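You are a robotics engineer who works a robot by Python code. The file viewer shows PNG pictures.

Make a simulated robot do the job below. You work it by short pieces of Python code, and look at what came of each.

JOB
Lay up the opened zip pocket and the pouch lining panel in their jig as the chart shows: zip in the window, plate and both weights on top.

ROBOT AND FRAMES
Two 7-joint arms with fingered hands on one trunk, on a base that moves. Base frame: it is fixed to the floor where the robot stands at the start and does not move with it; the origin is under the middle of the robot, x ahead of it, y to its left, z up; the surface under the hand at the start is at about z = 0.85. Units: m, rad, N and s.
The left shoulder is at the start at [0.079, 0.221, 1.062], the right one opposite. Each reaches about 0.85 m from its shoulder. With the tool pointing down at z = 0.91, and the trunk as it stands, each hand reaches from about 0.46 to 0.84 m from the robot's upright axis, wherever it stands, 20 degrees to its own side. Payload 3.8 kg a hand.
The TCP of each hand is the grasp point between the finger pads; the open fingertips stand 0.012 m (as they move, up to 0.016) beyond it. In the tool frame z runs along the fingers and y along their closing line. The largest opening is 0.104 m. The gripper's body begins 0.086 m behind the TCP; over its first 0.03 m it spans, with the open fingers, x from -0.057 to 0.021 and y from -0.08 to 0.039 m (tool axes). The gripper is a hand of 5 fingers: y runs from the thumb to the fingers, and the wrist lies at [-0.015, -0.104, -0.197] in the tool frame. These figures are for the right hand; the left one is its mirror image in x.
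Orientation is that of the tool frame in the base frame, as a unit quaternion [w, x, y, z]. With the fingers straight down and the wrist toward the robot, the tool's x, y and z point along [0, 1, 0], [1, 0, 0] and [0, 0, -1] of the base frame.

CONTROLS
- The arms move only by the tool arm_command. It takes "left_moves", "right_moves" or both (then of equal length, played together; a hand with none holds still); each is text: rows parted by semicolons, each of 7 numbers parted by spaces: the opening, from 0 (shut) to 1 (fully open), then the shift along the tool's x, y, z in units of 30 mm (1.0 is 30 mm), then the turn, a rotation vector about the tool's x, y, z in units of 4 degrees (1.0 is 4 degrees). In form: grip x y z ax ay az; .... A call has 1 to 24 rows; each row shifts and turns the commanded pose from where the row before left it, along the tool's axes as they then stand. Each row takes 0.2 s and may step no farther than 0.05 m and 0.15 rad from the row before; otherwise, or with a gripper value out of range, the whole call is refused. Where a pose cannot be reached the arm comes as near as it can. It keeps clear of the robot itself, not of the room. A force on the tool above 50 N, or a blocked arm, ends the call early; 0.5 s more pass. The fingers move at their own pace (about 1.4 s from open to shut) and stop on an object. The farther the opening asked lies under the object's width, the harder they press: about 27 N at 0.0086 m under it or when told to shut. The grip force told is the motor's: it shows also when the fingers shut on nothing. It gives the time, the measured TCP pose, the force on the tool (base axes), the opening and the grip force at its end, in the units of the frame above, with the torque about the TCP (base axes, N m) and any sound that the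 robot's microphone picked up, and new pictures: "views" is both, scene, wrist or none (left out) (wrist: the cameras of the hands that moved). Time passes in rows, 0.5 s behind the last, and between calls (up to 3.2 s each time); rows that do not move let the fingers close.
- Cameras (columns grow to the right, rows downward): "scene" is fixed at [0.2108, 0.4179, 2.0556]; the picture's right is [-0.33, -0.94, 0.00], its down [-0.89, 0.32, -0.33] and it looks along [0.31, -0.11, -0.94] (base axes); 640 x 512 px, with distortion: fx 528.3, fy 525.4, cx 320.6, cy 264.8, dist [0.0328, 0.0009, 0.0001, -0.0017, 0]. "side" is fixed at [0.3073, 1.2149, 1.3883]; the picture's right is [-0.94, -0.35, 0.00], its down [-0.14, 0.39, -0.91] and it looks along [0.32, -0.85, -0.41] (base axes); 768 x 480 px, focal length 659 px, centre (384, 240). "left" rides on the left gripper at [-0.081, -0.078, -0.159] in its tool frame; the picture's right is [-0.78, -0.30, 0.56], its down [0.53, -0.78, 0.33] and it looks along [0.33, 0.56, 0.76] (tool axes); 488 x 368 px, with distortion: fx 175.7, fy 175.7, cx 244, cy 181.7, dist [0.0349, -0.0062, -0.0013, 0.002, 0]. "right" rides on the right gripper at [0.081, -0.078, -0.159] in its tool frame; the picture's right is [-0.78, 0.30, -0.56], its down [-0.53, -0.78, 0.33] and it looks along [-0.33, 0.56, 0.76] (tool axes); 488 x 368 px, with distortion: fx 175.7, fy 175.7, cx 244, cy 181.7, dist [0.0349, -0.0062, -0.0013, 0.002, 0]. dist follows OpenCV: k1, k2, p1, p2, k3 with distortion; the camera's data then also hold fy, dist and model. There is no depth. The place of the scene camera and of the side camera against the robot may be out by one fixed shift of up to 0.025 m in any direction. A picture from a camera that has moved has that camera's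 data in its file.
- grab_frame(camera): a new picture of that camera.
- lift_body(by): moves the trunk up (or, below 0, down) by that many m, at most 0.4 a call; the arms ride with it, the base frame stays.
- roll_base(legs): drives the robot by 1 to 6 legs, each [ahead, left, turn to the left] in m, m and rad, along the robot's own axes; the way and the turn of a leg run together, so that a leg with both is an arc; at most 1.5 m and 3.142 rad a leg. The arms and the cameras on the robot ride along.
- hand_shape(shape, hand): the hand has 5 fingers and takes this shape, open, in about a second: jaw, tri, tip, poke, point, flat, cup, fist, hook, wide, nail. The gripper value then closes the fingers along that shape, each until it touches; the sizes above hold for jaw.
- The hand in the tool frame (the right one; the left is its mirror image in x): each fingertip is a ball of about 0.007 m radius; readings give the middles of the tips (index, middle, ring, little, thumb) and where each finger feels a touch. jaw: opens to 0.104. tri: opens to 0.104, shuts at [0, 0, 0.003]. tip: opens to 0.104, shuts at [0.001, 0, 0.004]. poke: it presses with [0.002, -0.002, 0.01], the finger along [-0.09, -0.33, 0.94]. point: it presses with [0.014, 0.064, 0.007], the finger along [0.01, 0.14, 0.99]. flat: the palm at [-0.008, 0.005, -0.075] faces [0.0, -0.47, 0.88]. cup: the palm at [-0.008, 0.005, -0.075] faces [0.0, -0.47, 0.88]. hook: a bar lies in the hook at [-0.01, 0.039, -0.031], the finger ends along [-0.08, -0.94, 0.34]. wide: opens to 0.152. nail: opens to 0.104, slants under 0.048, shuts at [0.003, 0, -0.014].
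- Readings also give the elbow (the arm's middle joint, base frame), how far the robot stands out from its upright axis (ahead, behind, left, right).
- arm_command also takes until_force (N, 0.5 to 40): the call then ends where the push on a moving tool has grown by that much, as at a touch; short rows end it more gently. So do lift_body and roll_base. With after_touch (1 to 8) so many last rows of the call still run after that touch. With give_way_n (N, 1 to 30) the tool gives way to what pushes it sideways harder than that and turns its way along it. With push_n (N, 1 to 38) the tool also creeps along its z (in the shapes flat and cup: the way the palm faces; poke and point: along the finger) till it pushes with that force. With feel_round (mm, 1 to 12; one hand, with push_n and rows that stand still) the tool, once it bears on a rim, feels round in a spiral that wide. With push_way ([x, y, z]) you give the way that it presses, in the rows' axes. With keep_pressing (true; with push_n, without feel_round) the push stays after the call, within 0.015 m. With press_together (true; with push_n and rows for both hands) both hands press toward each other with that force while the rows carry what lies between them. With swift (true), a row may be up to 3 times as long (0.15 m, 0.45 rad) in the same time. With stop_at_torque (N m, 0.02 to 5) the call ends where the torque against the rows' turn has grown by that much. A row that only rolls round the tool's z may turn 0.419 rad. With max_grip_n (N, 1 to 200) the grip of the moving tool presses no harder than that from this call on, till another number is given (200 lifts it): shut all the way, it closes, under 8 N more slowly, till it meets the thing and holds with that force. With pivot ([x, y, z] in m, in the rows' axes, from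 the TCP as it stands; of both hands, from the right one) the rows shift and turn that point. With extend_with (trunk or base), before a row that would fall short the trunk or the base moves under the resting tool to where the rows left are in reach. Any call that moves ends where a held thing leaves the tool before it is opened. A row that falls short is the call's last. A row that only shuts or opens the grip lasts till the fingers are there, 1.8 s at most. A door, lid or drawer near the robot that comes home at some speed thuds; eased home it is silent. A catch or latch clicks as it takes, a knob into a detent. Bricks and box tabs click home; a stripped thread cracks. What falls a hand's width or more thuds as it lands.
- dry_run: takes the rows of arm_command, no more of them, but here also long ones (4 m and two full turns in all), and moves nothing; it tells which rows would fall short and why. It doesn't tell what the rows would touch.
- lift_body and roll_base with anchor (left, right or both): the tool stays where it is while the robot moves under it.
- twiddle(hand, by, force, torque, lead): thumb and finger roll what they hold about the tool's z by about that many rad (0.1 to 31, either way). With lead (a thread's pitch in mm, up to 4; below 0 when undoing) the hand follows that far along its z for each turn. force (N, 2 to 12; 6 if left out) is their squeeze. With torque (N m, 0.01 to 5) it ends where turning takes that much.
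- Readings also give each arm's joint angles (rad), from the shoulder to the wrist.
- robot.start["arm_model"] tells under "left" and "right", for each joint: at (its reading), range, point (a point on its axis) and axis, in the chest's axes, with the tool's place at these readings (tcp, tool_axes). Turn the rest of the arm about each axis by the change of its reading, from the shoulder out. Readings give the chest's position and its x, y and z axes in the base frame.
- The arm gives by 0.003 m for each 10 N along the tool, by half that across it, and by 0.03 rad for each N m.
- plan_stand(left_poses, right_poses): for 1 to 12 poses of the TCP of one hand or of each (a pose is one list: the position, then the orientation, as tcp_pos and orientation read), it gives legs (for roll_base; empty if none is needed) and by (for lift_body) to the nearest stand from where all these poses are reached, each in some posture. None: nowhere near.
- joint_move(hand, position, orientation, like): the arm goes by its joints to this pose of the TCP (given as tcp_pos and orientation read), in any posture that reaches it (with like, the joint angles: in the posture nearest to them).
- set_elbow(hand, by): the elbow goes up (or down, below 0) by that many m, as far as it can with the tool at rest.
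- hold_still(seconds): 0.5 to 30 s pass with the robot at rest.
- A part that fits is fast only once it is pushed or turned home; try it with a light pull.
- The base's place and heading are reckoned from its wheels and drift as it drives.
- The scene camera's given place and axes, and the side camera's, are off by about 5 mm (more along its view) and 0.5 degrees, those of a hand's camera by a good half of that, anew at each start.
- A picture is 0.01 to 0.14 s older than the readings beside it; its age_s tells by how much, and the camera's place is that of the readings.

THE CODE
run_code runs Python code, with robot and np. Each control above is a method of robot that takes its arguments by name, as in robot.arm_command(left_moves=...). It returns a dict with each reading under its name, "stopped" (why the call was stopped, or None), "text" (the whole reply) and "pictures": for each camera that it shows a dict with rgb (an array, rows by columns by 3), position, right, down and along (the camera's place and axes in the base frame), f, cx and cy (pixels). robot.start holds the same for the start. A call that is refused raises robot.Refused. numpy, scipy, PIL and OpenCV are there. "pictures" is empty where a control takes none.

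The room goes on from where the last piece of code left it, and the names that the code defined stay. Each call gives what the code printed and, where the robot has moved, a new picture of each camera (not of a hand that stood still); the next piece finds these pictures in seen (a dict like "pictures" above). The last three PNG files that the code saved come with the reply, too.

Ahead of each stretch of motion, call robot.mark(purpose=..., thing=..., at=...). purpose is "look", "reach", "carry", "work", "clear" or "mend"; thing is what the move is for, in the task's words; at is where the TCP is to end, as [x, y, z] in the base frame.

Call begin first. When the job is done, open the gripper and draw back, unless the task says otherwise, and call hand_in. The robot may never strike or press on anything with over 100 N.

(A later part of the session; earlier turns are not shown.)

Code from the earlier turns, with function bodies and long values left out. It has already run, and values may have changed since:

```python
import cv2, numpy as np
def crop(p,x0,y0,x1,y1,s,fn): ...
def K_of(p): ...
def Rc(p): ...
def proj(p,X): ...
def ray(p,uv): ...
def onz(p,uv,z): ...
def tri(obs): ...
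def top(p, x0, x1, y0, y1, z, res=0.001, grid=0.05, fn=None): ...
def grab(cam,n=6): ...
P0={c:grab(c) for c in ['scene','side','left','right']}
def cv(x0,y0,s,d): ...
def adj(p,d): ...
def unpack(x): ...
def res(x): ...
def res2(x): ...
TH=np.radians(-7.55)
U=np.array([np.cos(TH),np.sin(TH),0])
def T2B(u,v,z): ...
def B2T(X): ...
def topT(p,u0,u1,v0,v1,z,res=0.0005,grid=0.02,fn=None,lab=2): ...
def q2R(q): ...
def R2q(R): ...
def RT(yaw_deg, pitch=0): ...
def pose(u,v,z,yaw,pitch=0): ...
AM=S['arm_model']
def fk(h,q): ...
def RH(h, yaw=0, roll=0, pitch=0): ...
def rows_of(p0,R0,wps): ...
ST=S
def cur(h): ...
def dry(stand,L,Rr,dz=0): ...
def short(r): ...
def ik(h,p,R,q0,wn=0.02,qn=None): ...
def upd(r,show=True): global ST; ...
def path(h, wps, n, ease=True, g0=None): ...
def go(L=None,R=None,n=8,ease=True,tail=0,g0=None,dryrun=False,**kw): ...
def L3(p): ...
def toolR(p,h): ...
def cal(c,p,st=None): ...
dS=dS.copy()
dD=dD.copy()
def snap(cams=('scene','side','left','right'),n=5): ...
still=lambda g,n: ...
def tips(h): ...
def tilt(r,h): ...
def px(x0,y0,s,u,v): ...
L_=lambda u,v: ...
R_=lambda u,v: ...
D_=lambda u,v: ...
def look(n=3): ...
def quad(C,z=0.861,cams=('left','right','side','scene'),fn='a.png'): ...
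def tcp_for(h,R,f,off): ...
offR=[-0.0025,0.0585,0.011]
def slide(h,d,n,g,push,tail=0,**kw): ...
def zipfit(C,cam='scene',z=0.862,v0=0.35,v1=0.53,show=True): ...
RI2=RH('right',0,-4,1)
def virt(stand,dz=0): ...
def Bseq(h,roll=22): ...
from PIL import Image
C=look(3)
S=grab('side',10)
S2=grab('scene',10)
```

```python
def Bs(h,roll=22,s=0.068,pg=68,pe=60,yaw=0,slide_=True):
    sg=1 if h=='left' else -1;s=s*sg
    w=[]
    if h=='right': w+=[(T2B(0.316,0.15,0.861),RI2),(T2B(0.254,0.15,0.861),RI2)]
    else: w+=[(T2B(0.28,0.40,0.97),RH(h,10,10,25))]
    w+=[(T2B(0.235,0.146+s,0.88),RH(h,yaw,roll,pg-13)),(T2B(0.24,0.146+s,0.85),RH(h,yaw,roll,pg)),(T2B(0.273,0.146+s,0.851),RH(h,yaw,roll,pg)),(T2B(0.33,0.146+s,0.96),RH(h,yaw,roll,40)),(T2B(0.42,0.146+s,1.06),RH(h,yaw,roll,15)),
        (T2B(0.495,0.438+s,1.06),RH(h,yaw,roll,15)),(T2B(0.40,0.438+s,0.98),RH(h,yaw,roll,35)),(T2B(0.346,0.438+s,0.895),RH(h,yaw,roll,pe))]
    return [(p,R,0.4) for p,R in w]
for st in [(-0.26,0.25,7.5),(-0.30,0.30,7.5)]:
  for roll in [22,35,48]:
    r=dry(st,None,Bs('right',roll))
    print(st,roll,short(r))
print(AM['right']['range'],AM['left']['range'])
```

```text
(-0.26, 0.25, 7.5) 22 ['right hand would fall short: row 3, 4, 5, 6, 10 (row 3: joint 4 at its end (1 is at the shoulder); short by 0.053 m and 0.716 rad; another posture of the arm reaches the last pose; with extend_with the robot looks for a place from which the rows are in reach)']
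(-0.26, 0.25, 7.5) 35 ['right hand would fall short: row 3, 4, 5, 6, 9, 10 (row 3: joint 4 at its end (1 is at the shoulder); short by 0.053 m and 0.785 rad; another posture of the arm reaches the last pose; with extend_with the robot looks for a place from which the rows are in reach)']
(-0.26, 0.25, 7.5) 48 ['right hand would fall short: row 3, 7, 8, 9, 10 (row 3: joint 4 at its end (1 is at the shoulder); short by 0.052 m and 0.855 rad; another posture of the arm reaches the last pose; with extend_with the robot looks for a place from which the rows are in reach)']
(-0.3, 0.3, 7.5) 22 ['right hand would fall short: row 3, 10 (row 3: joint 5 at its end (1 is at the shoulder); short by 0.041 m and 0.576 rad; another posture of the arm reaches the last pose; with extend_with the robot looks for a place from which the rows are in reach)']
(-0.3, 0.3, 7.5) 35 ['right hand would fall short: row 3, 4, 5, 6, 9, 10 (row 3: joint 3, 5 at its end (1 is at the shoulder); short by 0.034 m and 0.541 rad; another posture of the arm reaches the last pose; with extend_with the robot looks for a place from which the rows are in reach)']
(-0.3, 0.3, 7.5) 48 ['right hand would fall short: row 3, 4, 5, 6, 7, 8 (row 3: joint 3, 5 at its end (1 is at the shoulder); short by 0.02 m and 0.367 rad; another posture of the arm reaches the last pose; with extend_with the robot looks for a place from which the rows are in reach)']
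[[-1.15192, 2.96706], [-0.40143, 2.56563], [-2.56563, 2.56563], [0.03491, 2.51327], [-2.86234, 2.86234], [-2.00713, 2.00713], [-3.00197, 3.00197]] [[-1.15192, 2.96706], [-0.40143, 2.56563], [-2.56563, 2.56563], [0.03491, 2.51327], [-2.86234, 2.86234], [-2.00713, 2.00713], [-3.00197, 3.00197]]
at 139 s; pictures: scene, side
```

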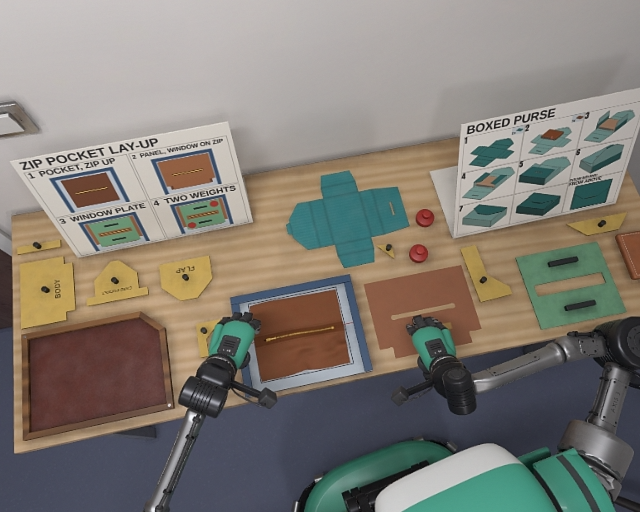

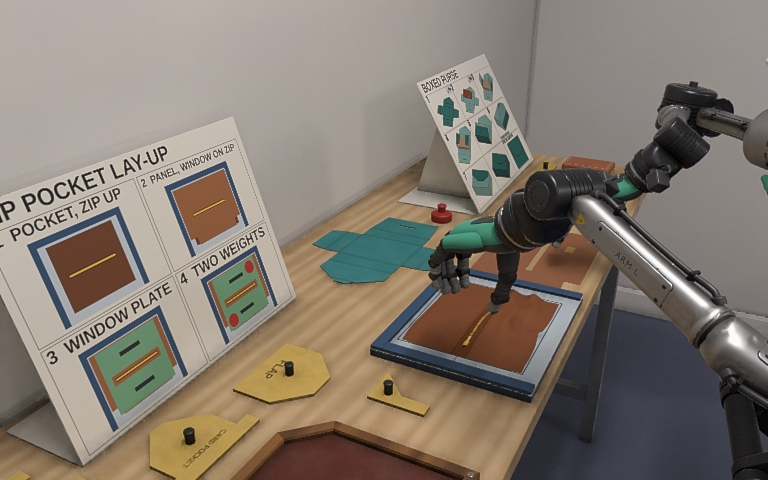

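```python
for st in [(-0.24,0.233,7.9),(-0.26,0.23,7.9),(-0.29,0.226,7.9)]:
  for roll,pg in [(10,68),(22,68),(22,78),(32,78)]:
    r=dry(st,Bs('left',roll,0.0,pg),[(T2B(0.316,0.15,0.861),RI2,1),(T2B(0.254,0.15,0.861),RI2,1)]+[(T2B(0.30,-0.05,0.97),RH('right',15,0,10),1)]*7)
    print(st,roll,pg,short(r))
```

```text
(-0.24, 0.233, 7.9) 10 68 ['every row is in reach']
(-0.24, 0.233, 7.9) 22 68 ['every row is in reach']
(-0.24, 0.233, 7.9) 22 78 ['every row is in reach']
(-0.24, 0.233, 7.9) 32 78 ['every row is in reach']
(-0.26, 0.23, 7.9) 10 68 ['every row is in reach']
(-0.26, 0.23, 7.9) 22 68 ['every row is in reach']
(-0.26, 0.23, 7.9) 22 78 ['every row is in reach']
(-0.26, 0.23, 7.9) 32 78 ['every row is in reach']
(-0.29, 0.226, 7.9) 10 68 ['every row is in reach']
(-0.29, 0.226, 7.9) 22 68 ['every row is in reach']
(-0.29, 0.226, 7.9) 22 78 ['every row is in reach']
(-0.29, 0.226, 7.9) 32 78 ['every row is in reach']
at 139 s; pictures: scene, side
```

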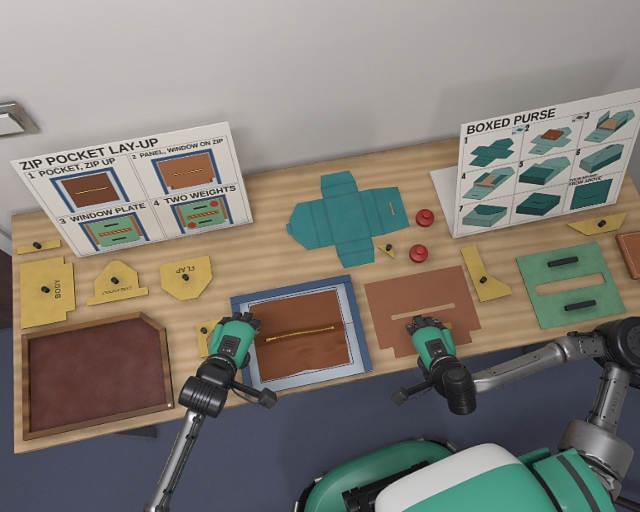

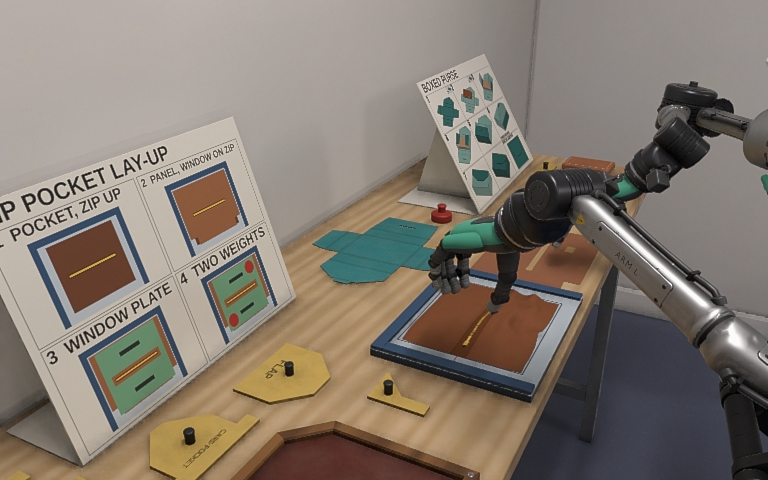

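```python
C_before=look(4)
robot.mark(purpose="reach",thing="pouch lining panel",at=[float(x) for x in T2B(0.316,0.15,0.875)])
r=upd(robot.roll_base(legs=[[-0.147,0,0]],anchor='right'))
b=r['robot x, y, heading'];print(b,B2T([b[0],b[1],0]),np.degrees(b[2]-TH));print(short(r))
C=look(4)
def quadP(C,u0=0.24,u1=0.54,v0=-0.01,v1=0.33,z=0.851,cams=('left','right','side','scene'),fn='a.png',res=0.0005):
    ims=[topT(C[c],u0,u1,v0,v1,z,res=res,grid=0.01) for c in cams]
    im=np.hstack(ims) if len(ims)<3 else np.vstack([np.hstack(ims[:2]),np.hstack(ims[2:])])
    Image.fromarray(im).save(fn)
quadP(C);quad(C,fn='b.png')
```

```text
stopped: None t 142.3
  left T [0.2504 0.5187 0.9657] F [-0.9, 0.4, 0.2] w 0.0427 g 0.0 q [1.496, 1.297, -0.979, 2.054, 1.513, -1.08, 0.199]
  right T [0.3166 0.1875 0.9026] F [-1.0, -0.2, 0.5] w 0.0993 g 0.1 q [1.826, 0.784, -1.489, 1.998, -2.18, 1.532, -1.869]
[-0.2133, 0.2608, 0.006] [-0.24571767  0.23051324  0.        ] 7.893774677078493
['clock: 142.3', 'left_tcp_pos: [0.3164, 0.4813, 0.9657]', 'left_orientation: [0.069, 0.872, 0.483, 0.022]', 'left_force: [-0.9, 0.4, 0.2]', 'left_ft_torque: [0.0, 0.03, -0.02]', 'left_gripper_width: 0.0427', 'left_grasp_force: 0.0', 'left_shape: jaw', 'left_joint angles: [1.496, 1.297, -0.979, 2.054, 1.513, -1.08, 0.199]', 'left_elbow: [-0.04, 0.7568, 1.0505]', 'right_tcp_pos: [0.3385, 0.1443, 0.9026]', 'right_orientation: [0.03, 0.737, 0.675, -0.021]', 'right_force: [-1.0, -0.2, 0.5]', 'right_ft_torque: [0.02, 0.01, 0.0]', 'right_gripper_width: 0.0993', 'right_grasp_force: 0.1', 'right_shape: jaw', 'right_joint angles: [1.826, 0.784, -1.489, 1.998, -2.18, 1.532, -1.869]', 'right_elbow: [0.0934, -0.1446, 1.0718]', 'trunk travel left (down, up): [-0.153, 0.304]', 'robot x, y, heading: [-0.2133, 0.2608, 0.006]',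 'stands out: [0.629, 0.36, 0.568, 0.469]', 'chest position: [-0.1777, 0.261, 1.0735]', 'chest axes: [[0.971, 0.0058, -0.2391], [-0.006, 1.0, 0.0], [0.2391, 0.0015, 0.971]]']
at 142 s; pictures: scene, right, left, side, a.png, b.png
```

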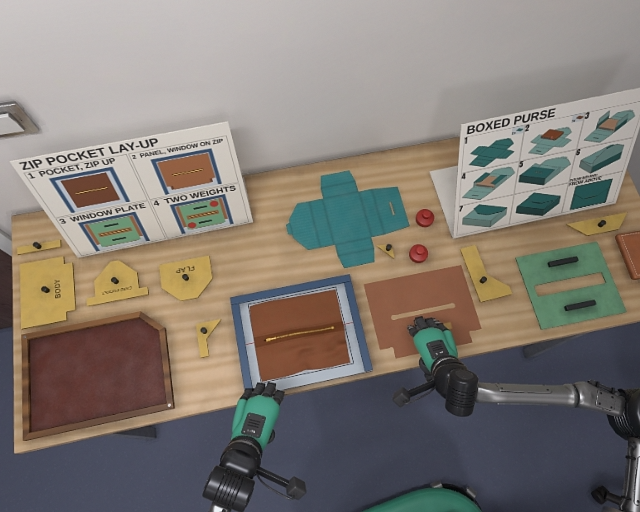

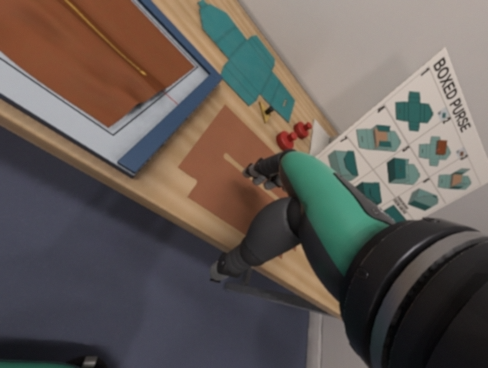

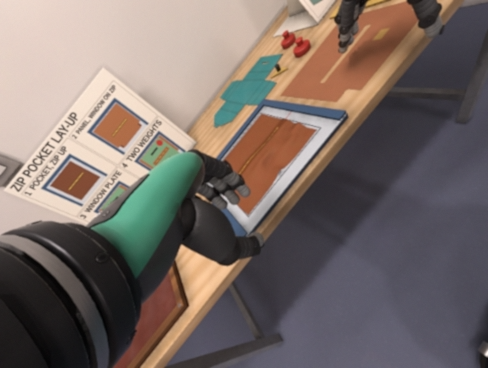

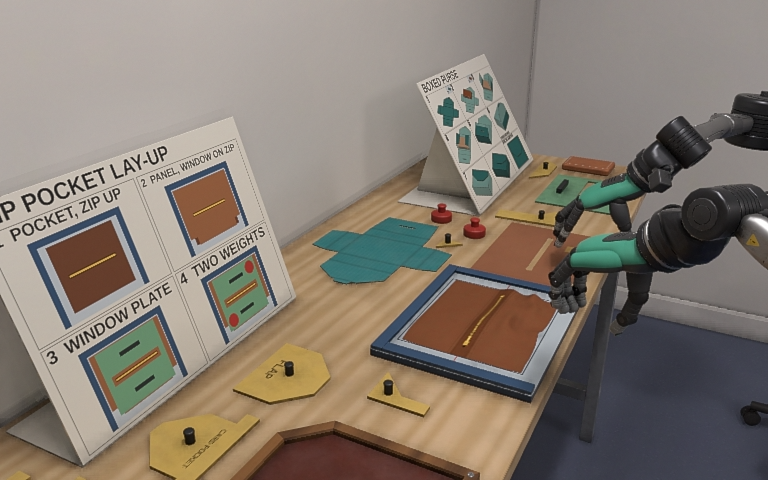

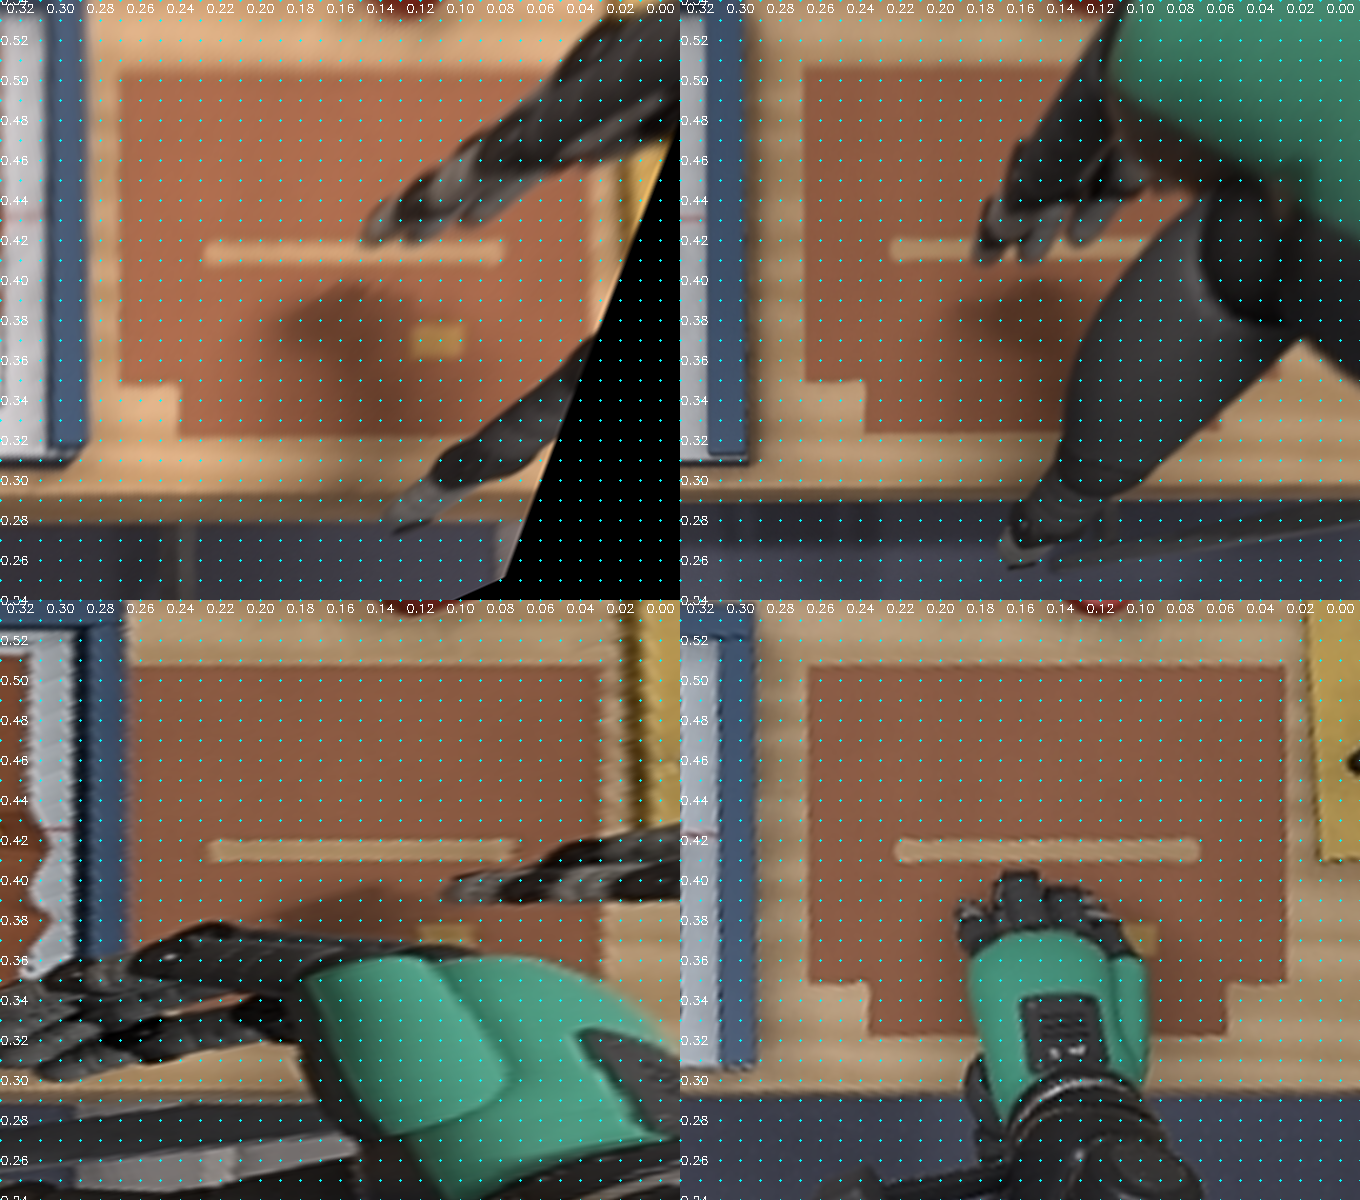

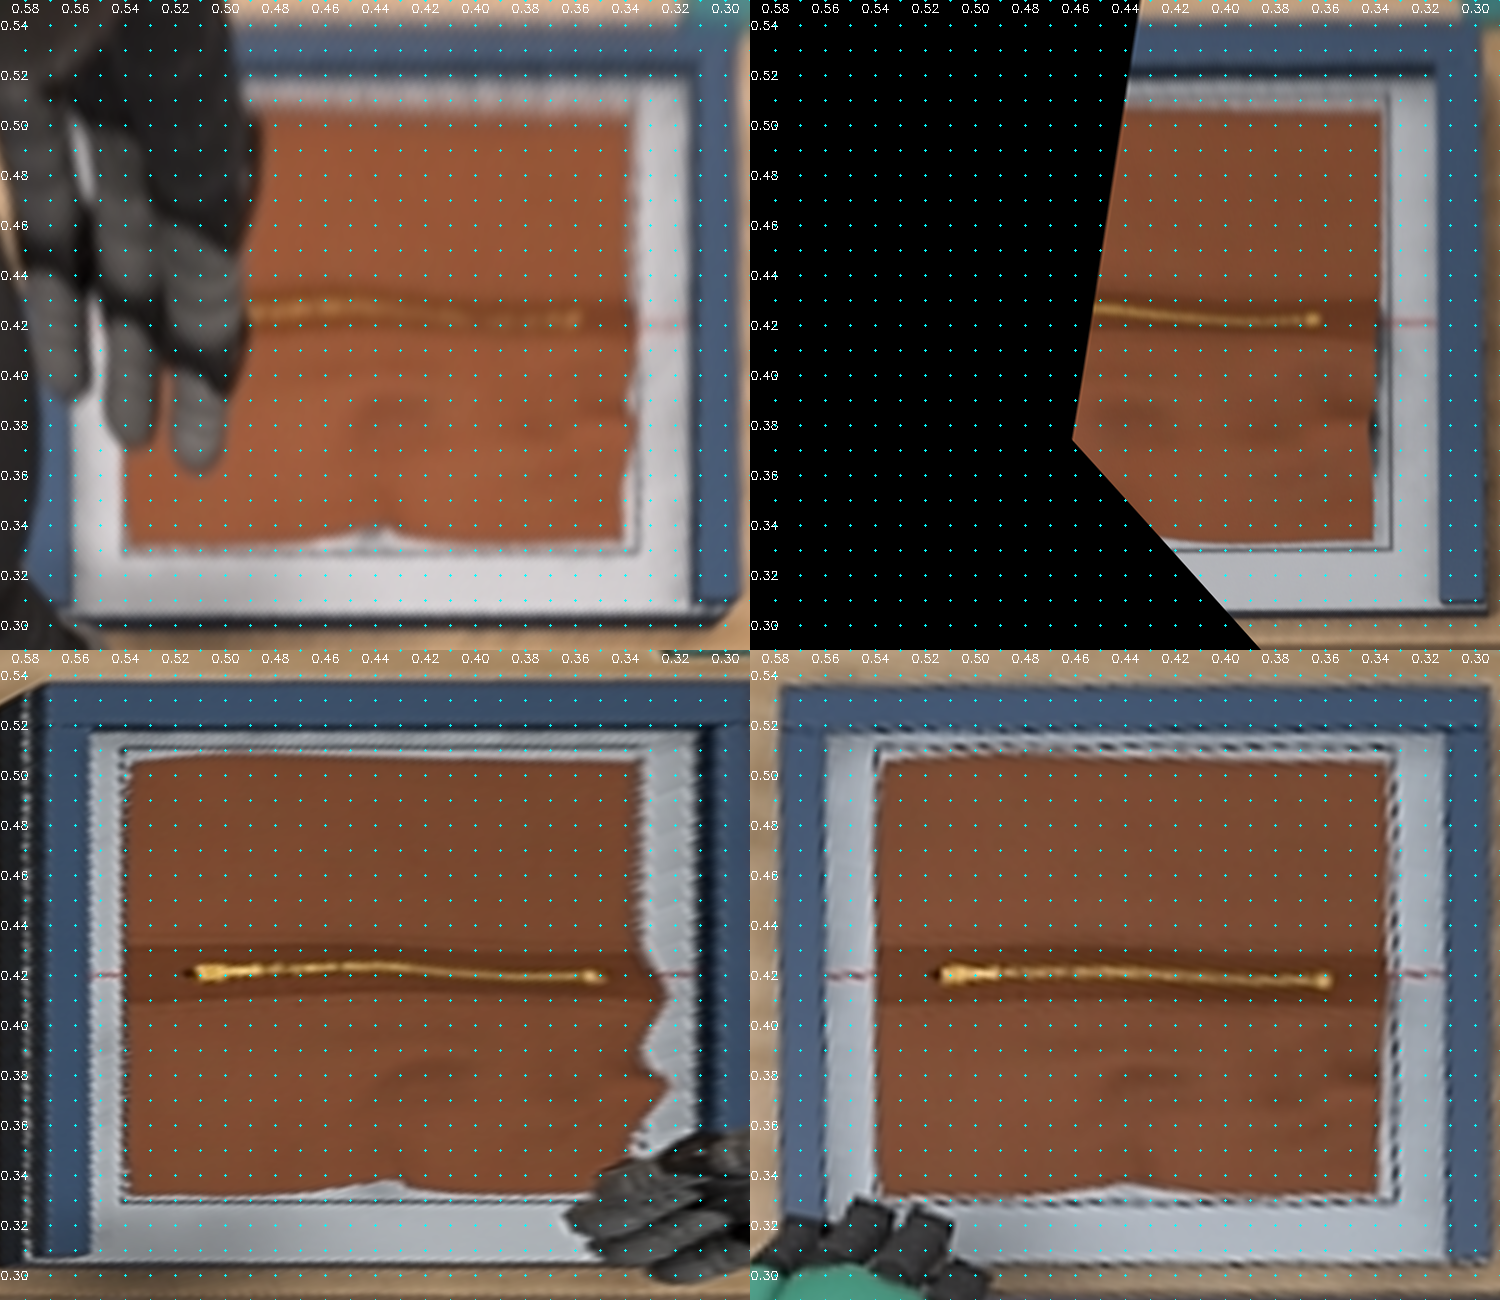

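```python
pc=tcp_for('right',RI2,T2B(0.374,0.146,0.851),offR);print(B2T(pc))
robot.mark(purpose="reach",thing="pouch lining panel",at=[float(x) for x in pc])
upd(robot.hand_shape(shape='tip',hand='left'));print(ST['left_fingertips'])
Lw=[(T2B(0.225,0.40,0.93),RH('left',0,20,35),0.45)];Rw=[(pc+[0,0,0.022],RI2,1.0),(pc+[0,0,0.009],RI2,1.0)]
d=go(L=Lw,R=Rw,n=8,dryrun=True);print(d)
if d==['every row is in reach']:
    go(L=Lw,R=Rw,n=8);print(tips('right'));print(ST['left_fingertips'])
    r=upd(robot.arm_command(right_moves=still(1.0,6),push_n=4));print(tilt(r,'right'),tips('right'))
```

```text
[0.31532044 0.14926123 0.8607762 ]
stopped: None t 143.2
  left T [0.2505 0.5186 0.9657] F [-0.1, 0.1, 0.2] w 0.0949 g 0.1 q [1.496, 1.297, -0.979, 2.054, 1.511, -1.08, 0.199]
  right T [0.3167 0.1876 0.9026] F [-0.4, 0.2, -1.0] w 0.0993 g 0.2 q [1.826, 0.782, -1.489, 1.998, -2.18, 1.534, -1.869]
[[-0.001, 0.0538, 0.0038], [0.0085, -0.0041, -0.0436], [0.0249, -0.007, -0.0525], [0.0361, -0.0091, -0.0562], [-0.0003, -0.0589, 0.0019]]
['left hand would fall short: row 7, 8 (row 7: joint 4 at its end (1 is at the shoulder); short by 0.003 m and 0.017 rad; the last pose is in reach with the trunk moved by 0.05 m; with extend_with the robot looks for a place from which the rows are in reach)']
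at 144 s; pictures: scene, left, side
```

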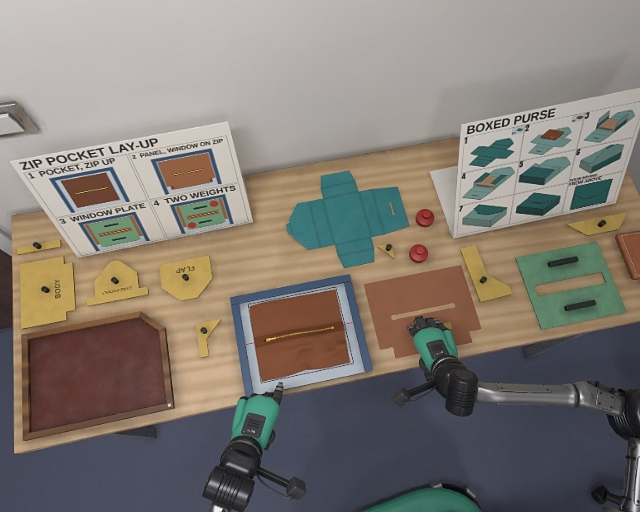

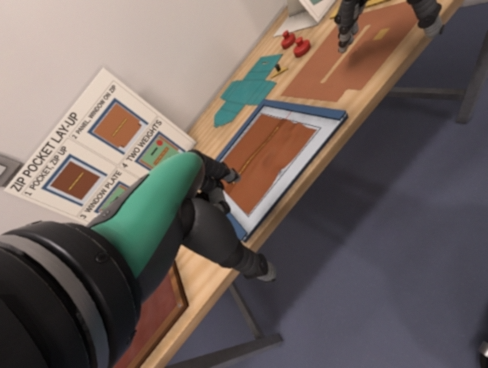

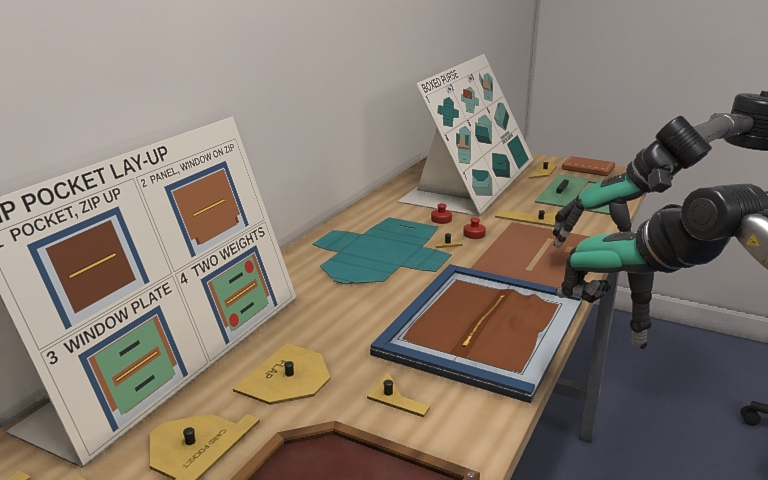

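```python
Lw=[(T2B(0.262,0.39,0.93),RH('left',0,18,30),0.45)]
d=go(L=Lw,R=Rw,n=8,dryrun=True);print(d)
RG=RH('left',0,15,72)
d2=go(L=Lw+[(T2B(0.245,0.27,0.89),RH('left',0,16,52),0.45),(T2B(0.232,0.16,0.853),RG,0.45),(T2B(0.24,0.146,0.851),RG,0.45),(T2B(0.273,0.146,0.851),RG,0.45)],n=24,dryrun=True);print(d2)
if d==['every row is in reach']:
    go(L=Lw,R=Rw,n=8);print(tips('right'));print(ST['left_fingertips'])
    r=upd(robot.arm_command(right_moves=still(1.0,6),push_n=4));print(tilt(r,'right'),tips('right'))
```

```text
['every row is in reach']
['every row is in reach']
stopped: None t 148.2
  left T [0.2613 0.3887 0.9306] F [1.3, 0.0, 0.0] w 0.0469 g 0.0 q [1.204, 1.148, -1.052, 2.4, 0.408, -0.904, 1.351]
  right T [0.3149 0.1505 0.8699] F [-0.3, -0.4, 0.7] w 0.1037 g 0.0 q [1.768, 0.902, -1.518, 2.065, -2.243, 1.484, -1.847]
[[0.3731 0.1563 0.8676]
 [0.3742 0.1398 0.8675]
 [0.3749 0.1224 0.8722]
 [0.3714 0.1089 0.8935]
 [0.2556 0.15   0.8667]]
[[0.0, 0.0298, 0.0042], [0.0096, -0.0041, -0.0471], [0.0242, -0.007, -0.0543], [0.036, -0.0083, -0.0621], [-0.0003, -0.0309, 0.0027]]
stopped: None t 149.7
  left T [0.2617 0.3891 0.9307] F [-0.4, 0.8, 0.1] w 0.047 g 0.1 q [1.204, 1.148, -1.052, 2.398, 0.412, -0.902, 1.346]
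  right T [0.3153 0.1501 0.8605] F [-0.8, -0.5, 1.3] w 0.1037 g 0.0 q [1.752, 0.904, -1.529, 2.063, -2.265, 1.468, -1.84]
pitch 0.93 roll -4.16 F [-0.7 -0.7 -1.3] Tx -0.00 Ty -0.01 w 0.104 z 0.8605 touch None [[0.3736 0.156  0.8582]
 [0.3746 0.1394 0.8581]
 [0.3754 0.122  0.8628]
 [0.3718 0.1085 0.8841]
 [0.2561 0.1496 0.8573]]
at 150 s; pictures: scene, right, left, side
```

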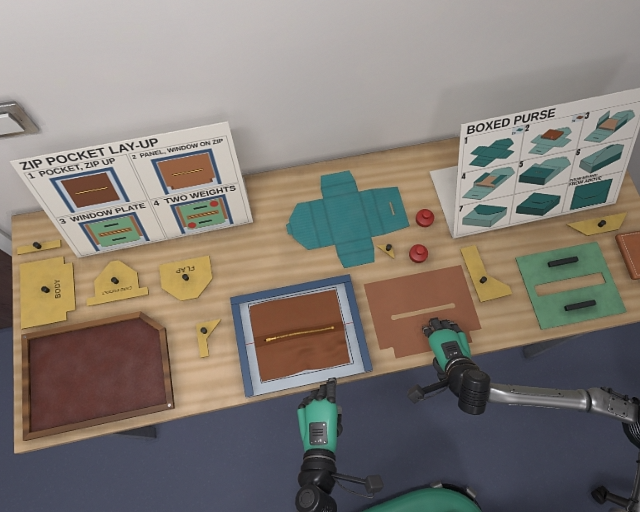

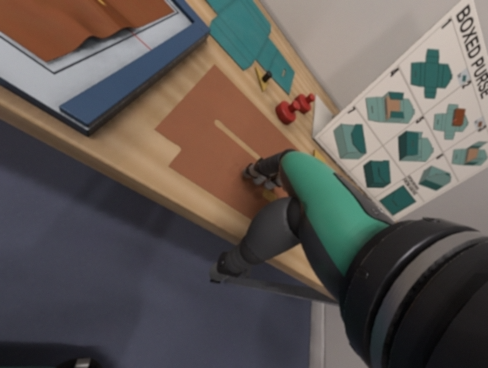

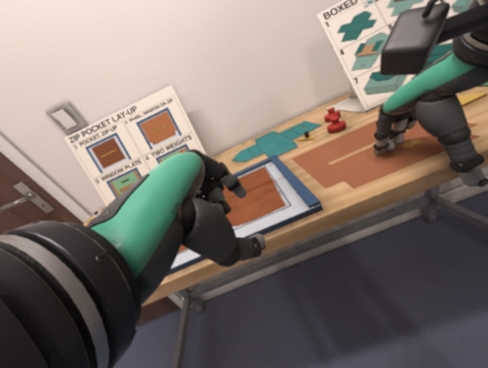

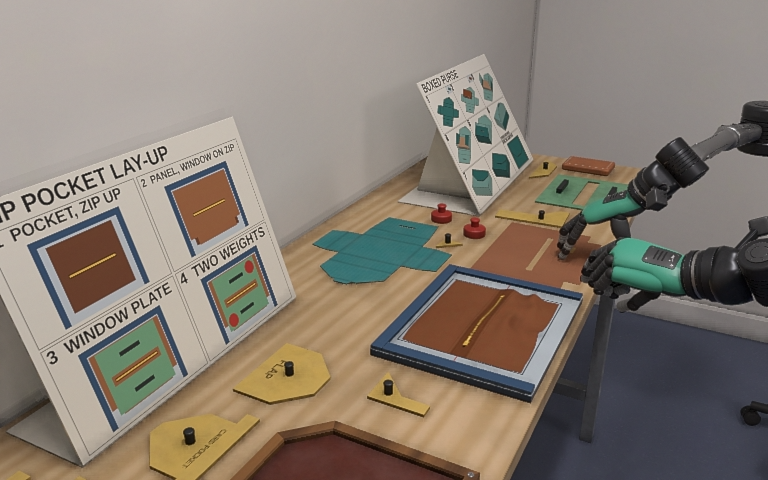

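```python
p,R=cur('right');d=-0.063*U
robot.mark(purpose="work",thing="pouch lining panel",at=[float(x) for x in p+d])
e=R.T@d/0.03
wts=np.array([0,0,0.03,0.07,0.11,0.14,0.15,0.15,0.14,0.11,0.07,0.03]);wts/=wts.sum()
mv='; '.join('1.0 %.4f %.4f 0 0 0 0'%(e[0]*w,e[1]*w) for w in wts)
dd=short(robot.dry_run(right_moves=mv));print(dd)
if dd==['every row is in reach']:
    r=upd(robot.arm_command(right_moves=mv,push_n=4));print(tilt(r,'right'),tips('right'))
    C=look(3);quadP(C,0.22,0.52)
```

```text
['every row is in reach']
stopped: None t 152.6
  left T [0.2615 0.3891 0.9307] F [0.2, 0.1, -0.1] w 0.047 g 0.0 q [1.204, 1.148, -1.052, 2.398, 0.412, -0.902, 1.346]
  right T [0.2532 0.1495 0.8584] F [0.7, 0.0, 4.1] w 0.1018 g 0.1 q [1.735, 0.97, -1.531, 2.293, -2.299, 1.567, -1.709]
pitch 1.73 roll -4.11 F [-0.2  0.8 -4.1] Tx -0.32 Ty -0.04 w 0.102 z 0.8584 touch None [[0.3121 0.1554 0.8576]
 [0.3133 0.1386 0.8564]
 [0.3133 0.1215 0.8615]
 [0.3095 0.108  0.8827]
 [0.194  0.1487 0.8543]]
at 153 s; pictures: scene, right, side, a.png
```

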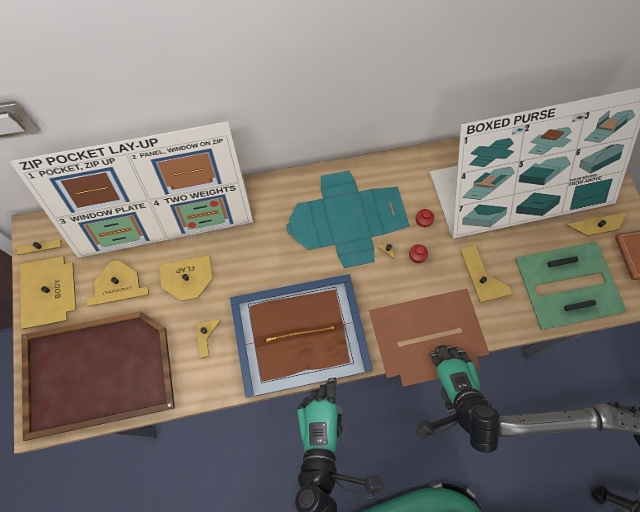

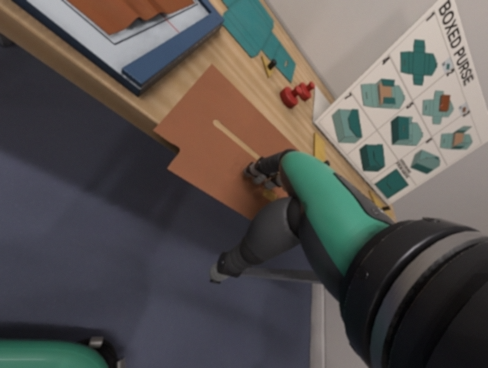

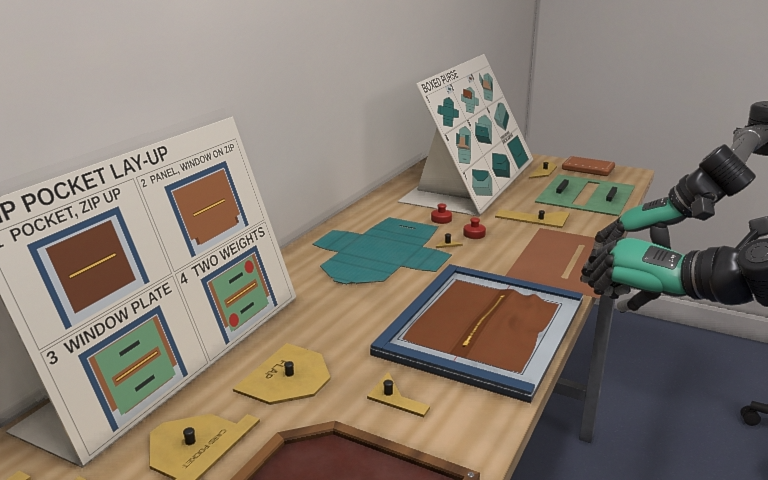

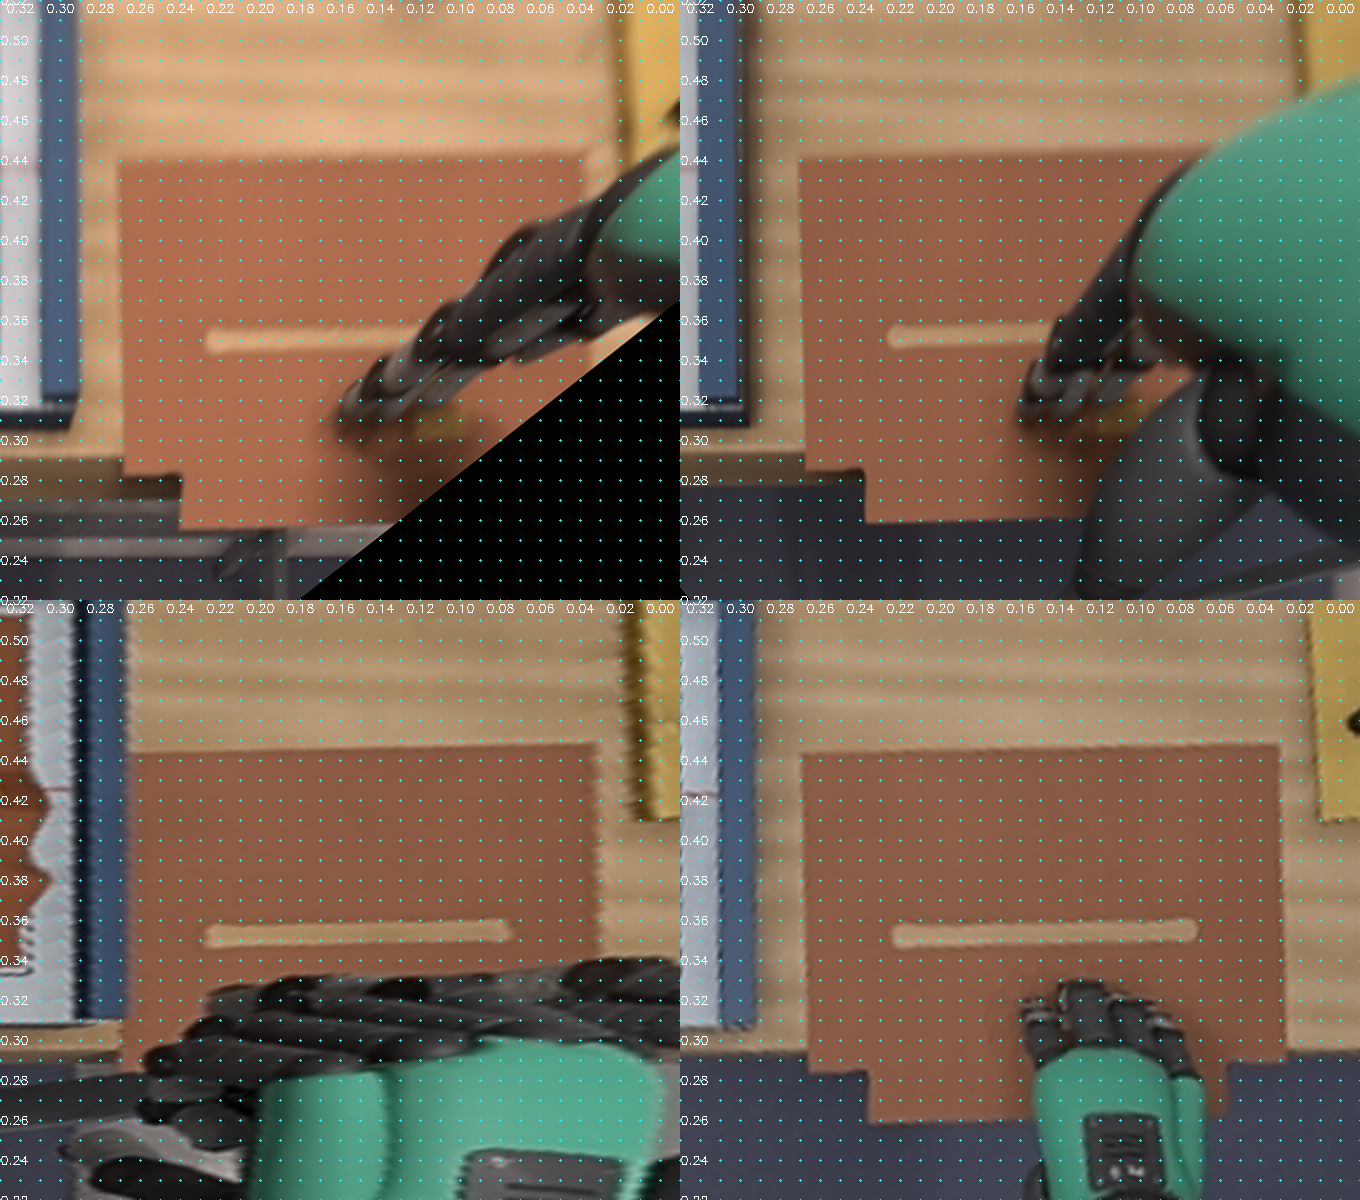

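```python
RG=RH('left',0,15,72)
pg=T2B(0.2712,0.1468,0.8545)
pR,RR=cur('right')
Lw=[(T2B(0.248,0.28,0.893),RH('left',0,16,50),0.42),(T2B(0.236,0.165,0.860),RH('left',0,15,70),0.40),(T2B(0.245,0.148,0.856),RG,0.40),(pg,RG,0.40)]
Rw=[(pR+[0,0,0.022],RR,1.0),(T2B(0.262,0.06,0.93),RH('right',0,-2,0),1.0),(T2B(0.28,-0.09,0.96),RH('right',0,0,0),1.0)]
PL=path('left',Lw,16);PL=[(cur('left')[0],cur('left')[1],0.45)]*2+PL
PR=path('right',Rw,15);PR=PR+[PR[-1]]*3
a=dict(left_moves=rows_of(*cur('left'),PL),right_moves=rows_of(*cur('right'),PR))
print(np.round(B2T([w[0] for w in PL]),3),np.round(B2T([w[0] for w in PR]),3))
d=short(robot.dry_run(**a));print(d)
if d==['every row is in reach']:
    robot.mark(purpose="reach",thing="pouch lining panel",at=[float(x) for x in pg])
    upd(robot.arm_command(**a));print(tips('left'))
    C=look(3);quadP(C,0.22,0.52)
```

```text
[[0.262 0.389 0.931]
 [0.262 0.389 0.931]
 [0.26  0.379 0.927]
 [0.259 0.367 0.923]
 [0.257 0.352 0.917]
 [0.255 0.336 0.911]
 [0.252 0.317 0.905]
 [0.25  0.298 0.899]
 [0.248 0.277 0.892]
 [0.244 0.256 0.886]
 [0.241 0.235 0.879]
 [0.237 0.214 0.873]
 [0.235 0.194 0.868]
 [0.235 0.176 0.863]
 [0.238 0.158 0.858]
 [0.246 0.147 0.856]
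 [0.258 0.146 0.855]
 [0.271 0.147 0.855]] [[ 0.253  0.149  0.871]
 [ 0.253  0.149  0.883]
 [ 0.254  0.143  0.894]
 [ 0.255  0.128  0.905]
 [ 0.257  0.106  0.915]
 [ 0.26   0.081  0.924]
 [ 0.262  0.057  0.931]
 [ 0.265  0.036  0.937]
 [ 0.267  0.014  0.944]
 [ 0.27  -0.007  0.949]
 [ 0.272 -0.028  0.953]
 [ 0.275 -0.047  0.956]
 [ 0.277 -0.064  0.958]
 [ 0.279 -0.079  0.96 ]
 [ 0.28  -0.09   0.96 ]
 [ 0.28  -0.09   0.96 ]
 [ 0.28  -0.09   0.96 ]
 [ 0.28  -0.09   0.96 ]]
['every row is in reach']
stopped: None t 156.7
  left T [0.2728 0.1476 0.8557] F [0.0, -0.1, 0.0] w 0.0428 g 0.2 q [0.885, 0.25, -1.487, 1.763, -1.283, -1.145, 1.813]
  right T [ 0.2818 -0.0901  0.958 ] F [-0.5, -0.6, -0.9] w 0.1012 g 0.0 q [1.801, 1.648, -1.274, 2.122, -1.792, 1.3, -2.505]
[[0.2847 0.1468 0.8811]
 [0.2305 0.1688 0.8651]
 [0.2264 0.1848 0.8633]
 [0.2217 0.1981 0.8634]
 [0.2672 0.1464 0.8267]]
at 157 s; pictures: scene, right, left, side, a.png
```

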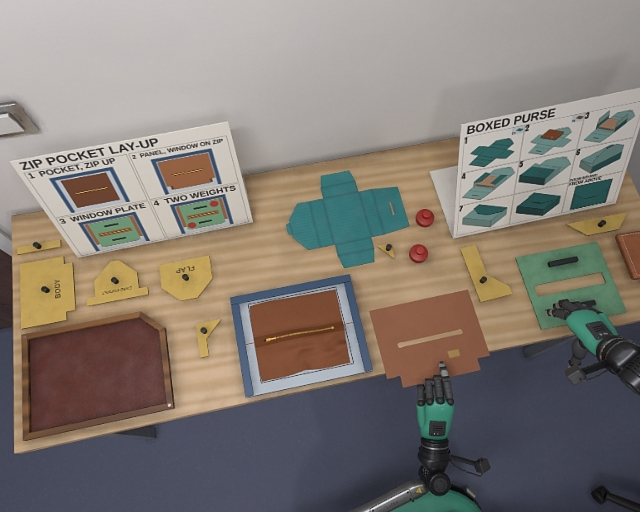

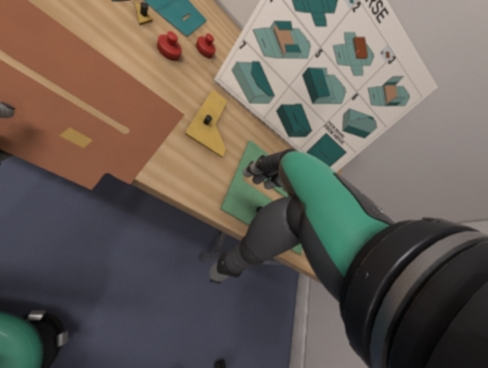

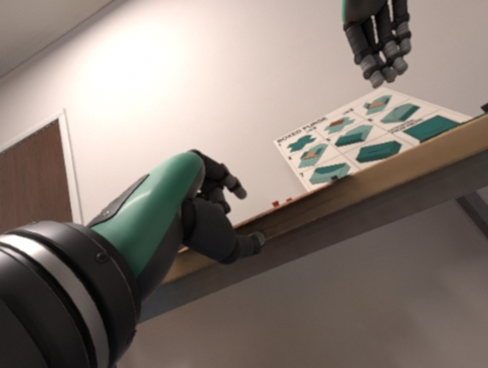

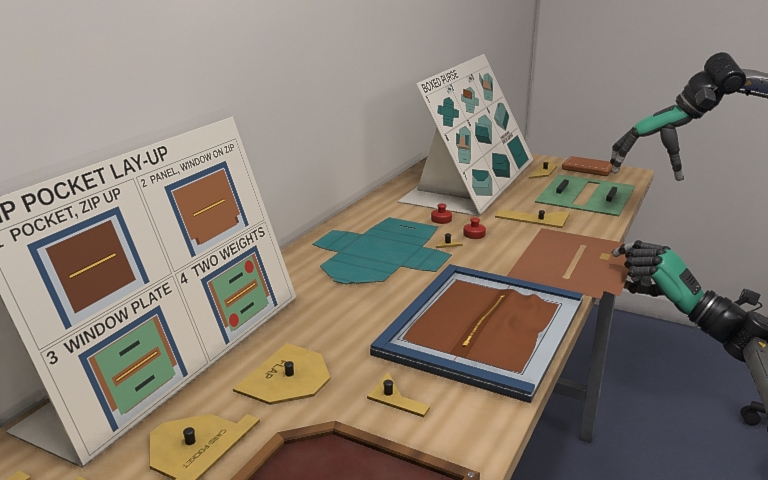

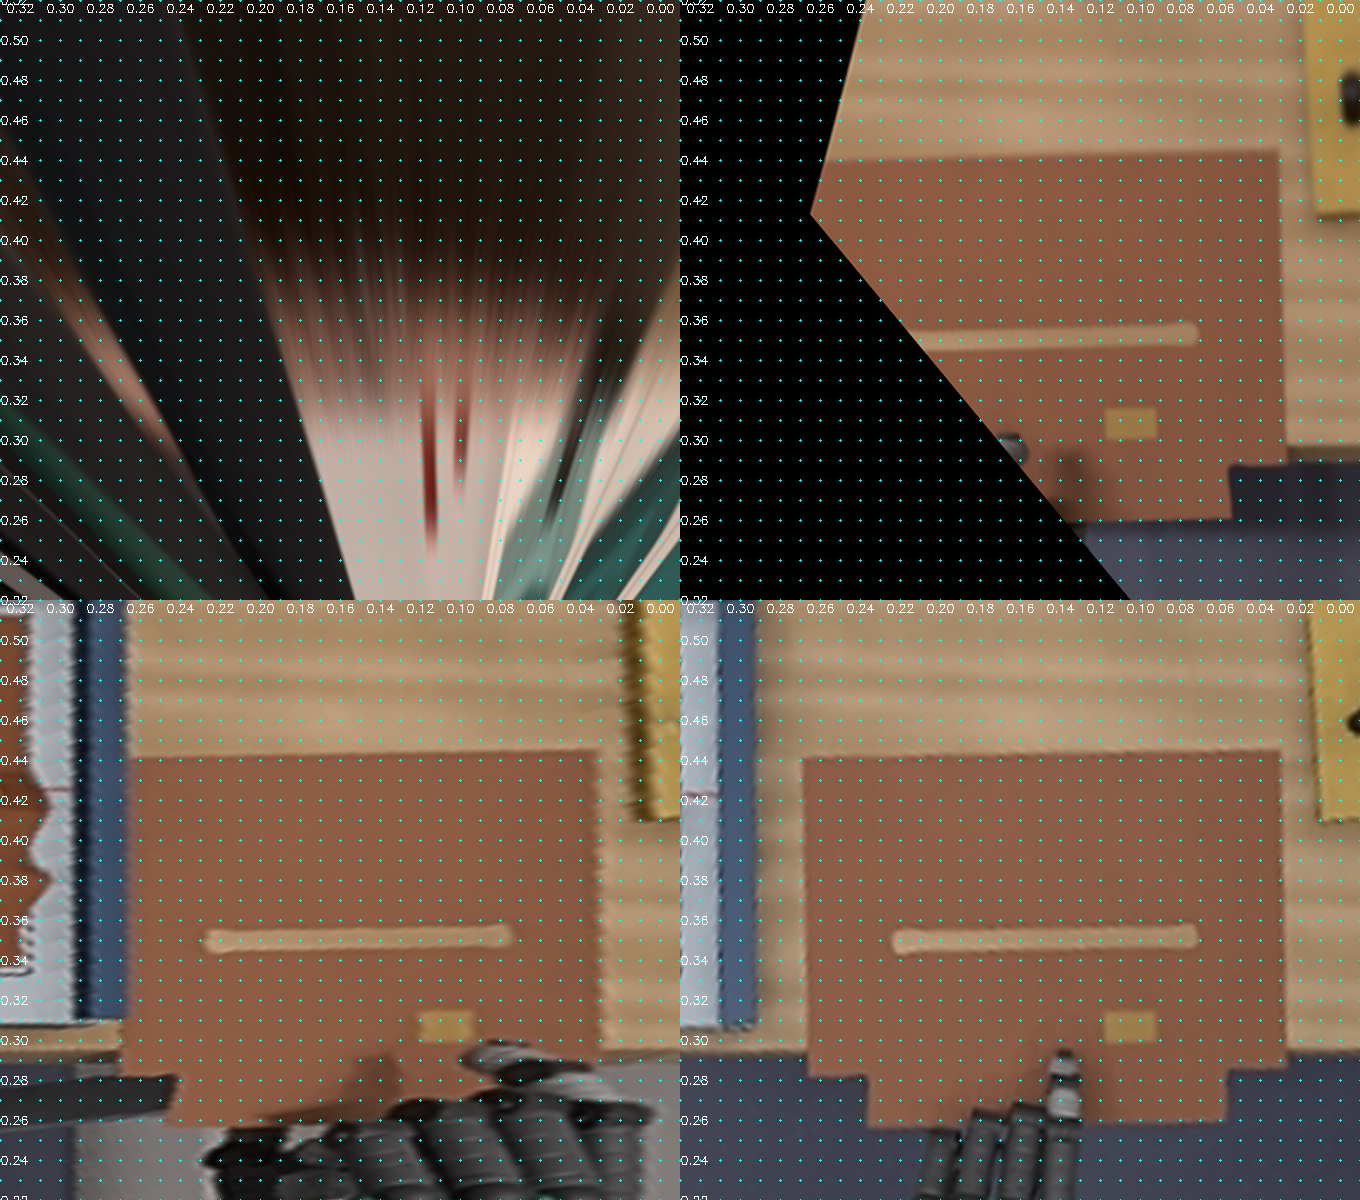

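```python
robot.mark(purpose="reach",thing="pouch lining panel",at=[float(x) for x in cur('left')[0]])
r=upd(robot.arm_command(left_moves=still(0.0,2),max_grip_n=10));print(tips('left'),ST['left_fingertips']);print([l for l in r['text'].split('\n') if 'touch' in l or 'feel' in l])
C=look(3);quadP(C,0.22,0.52,cams=('side','scene'));crop(C['left'],150,110,400,290,5,'b.png');crop(C['side'],500,200,720,330,6,'c.png')
```

```text
stopped: None t 159.0
  left T [0.2724 0.1477 0.8555] F [-0.2, -0.4, 0.0] w 0.0 g 9.9 q [0.885, 0.25, -1.487, 1.763, -1.283, -1.145, 1.813]
  right T [ 0.2817 -0.09    0.9581] F [0.5, -1.3, 0.0] w 0.1012 g 0.2 q [1.801, 1.648, -1.274, 2.121, -1.792, 1.3, -2.505]
[[0.2768 0.1453 0.8589]
 [0.2286 0.1686 0.8665]
 [0.2232 0.1863 0.8644]
 [0.2216 0.1983 0.864 ]
 [0.2734 0.1475 0.8468]] [[-0.0015, 0.0046, 0.0037], [0.0089, -0.003, -0.0489], [0.0249, -0.0066, -0.0577], [0.0361, -0.0075, -0.062], [0.0008, -0.0079, 0.0036]]
[]
at 164 s; pictures: scene, left, side, a.png, b.png, c.png
```

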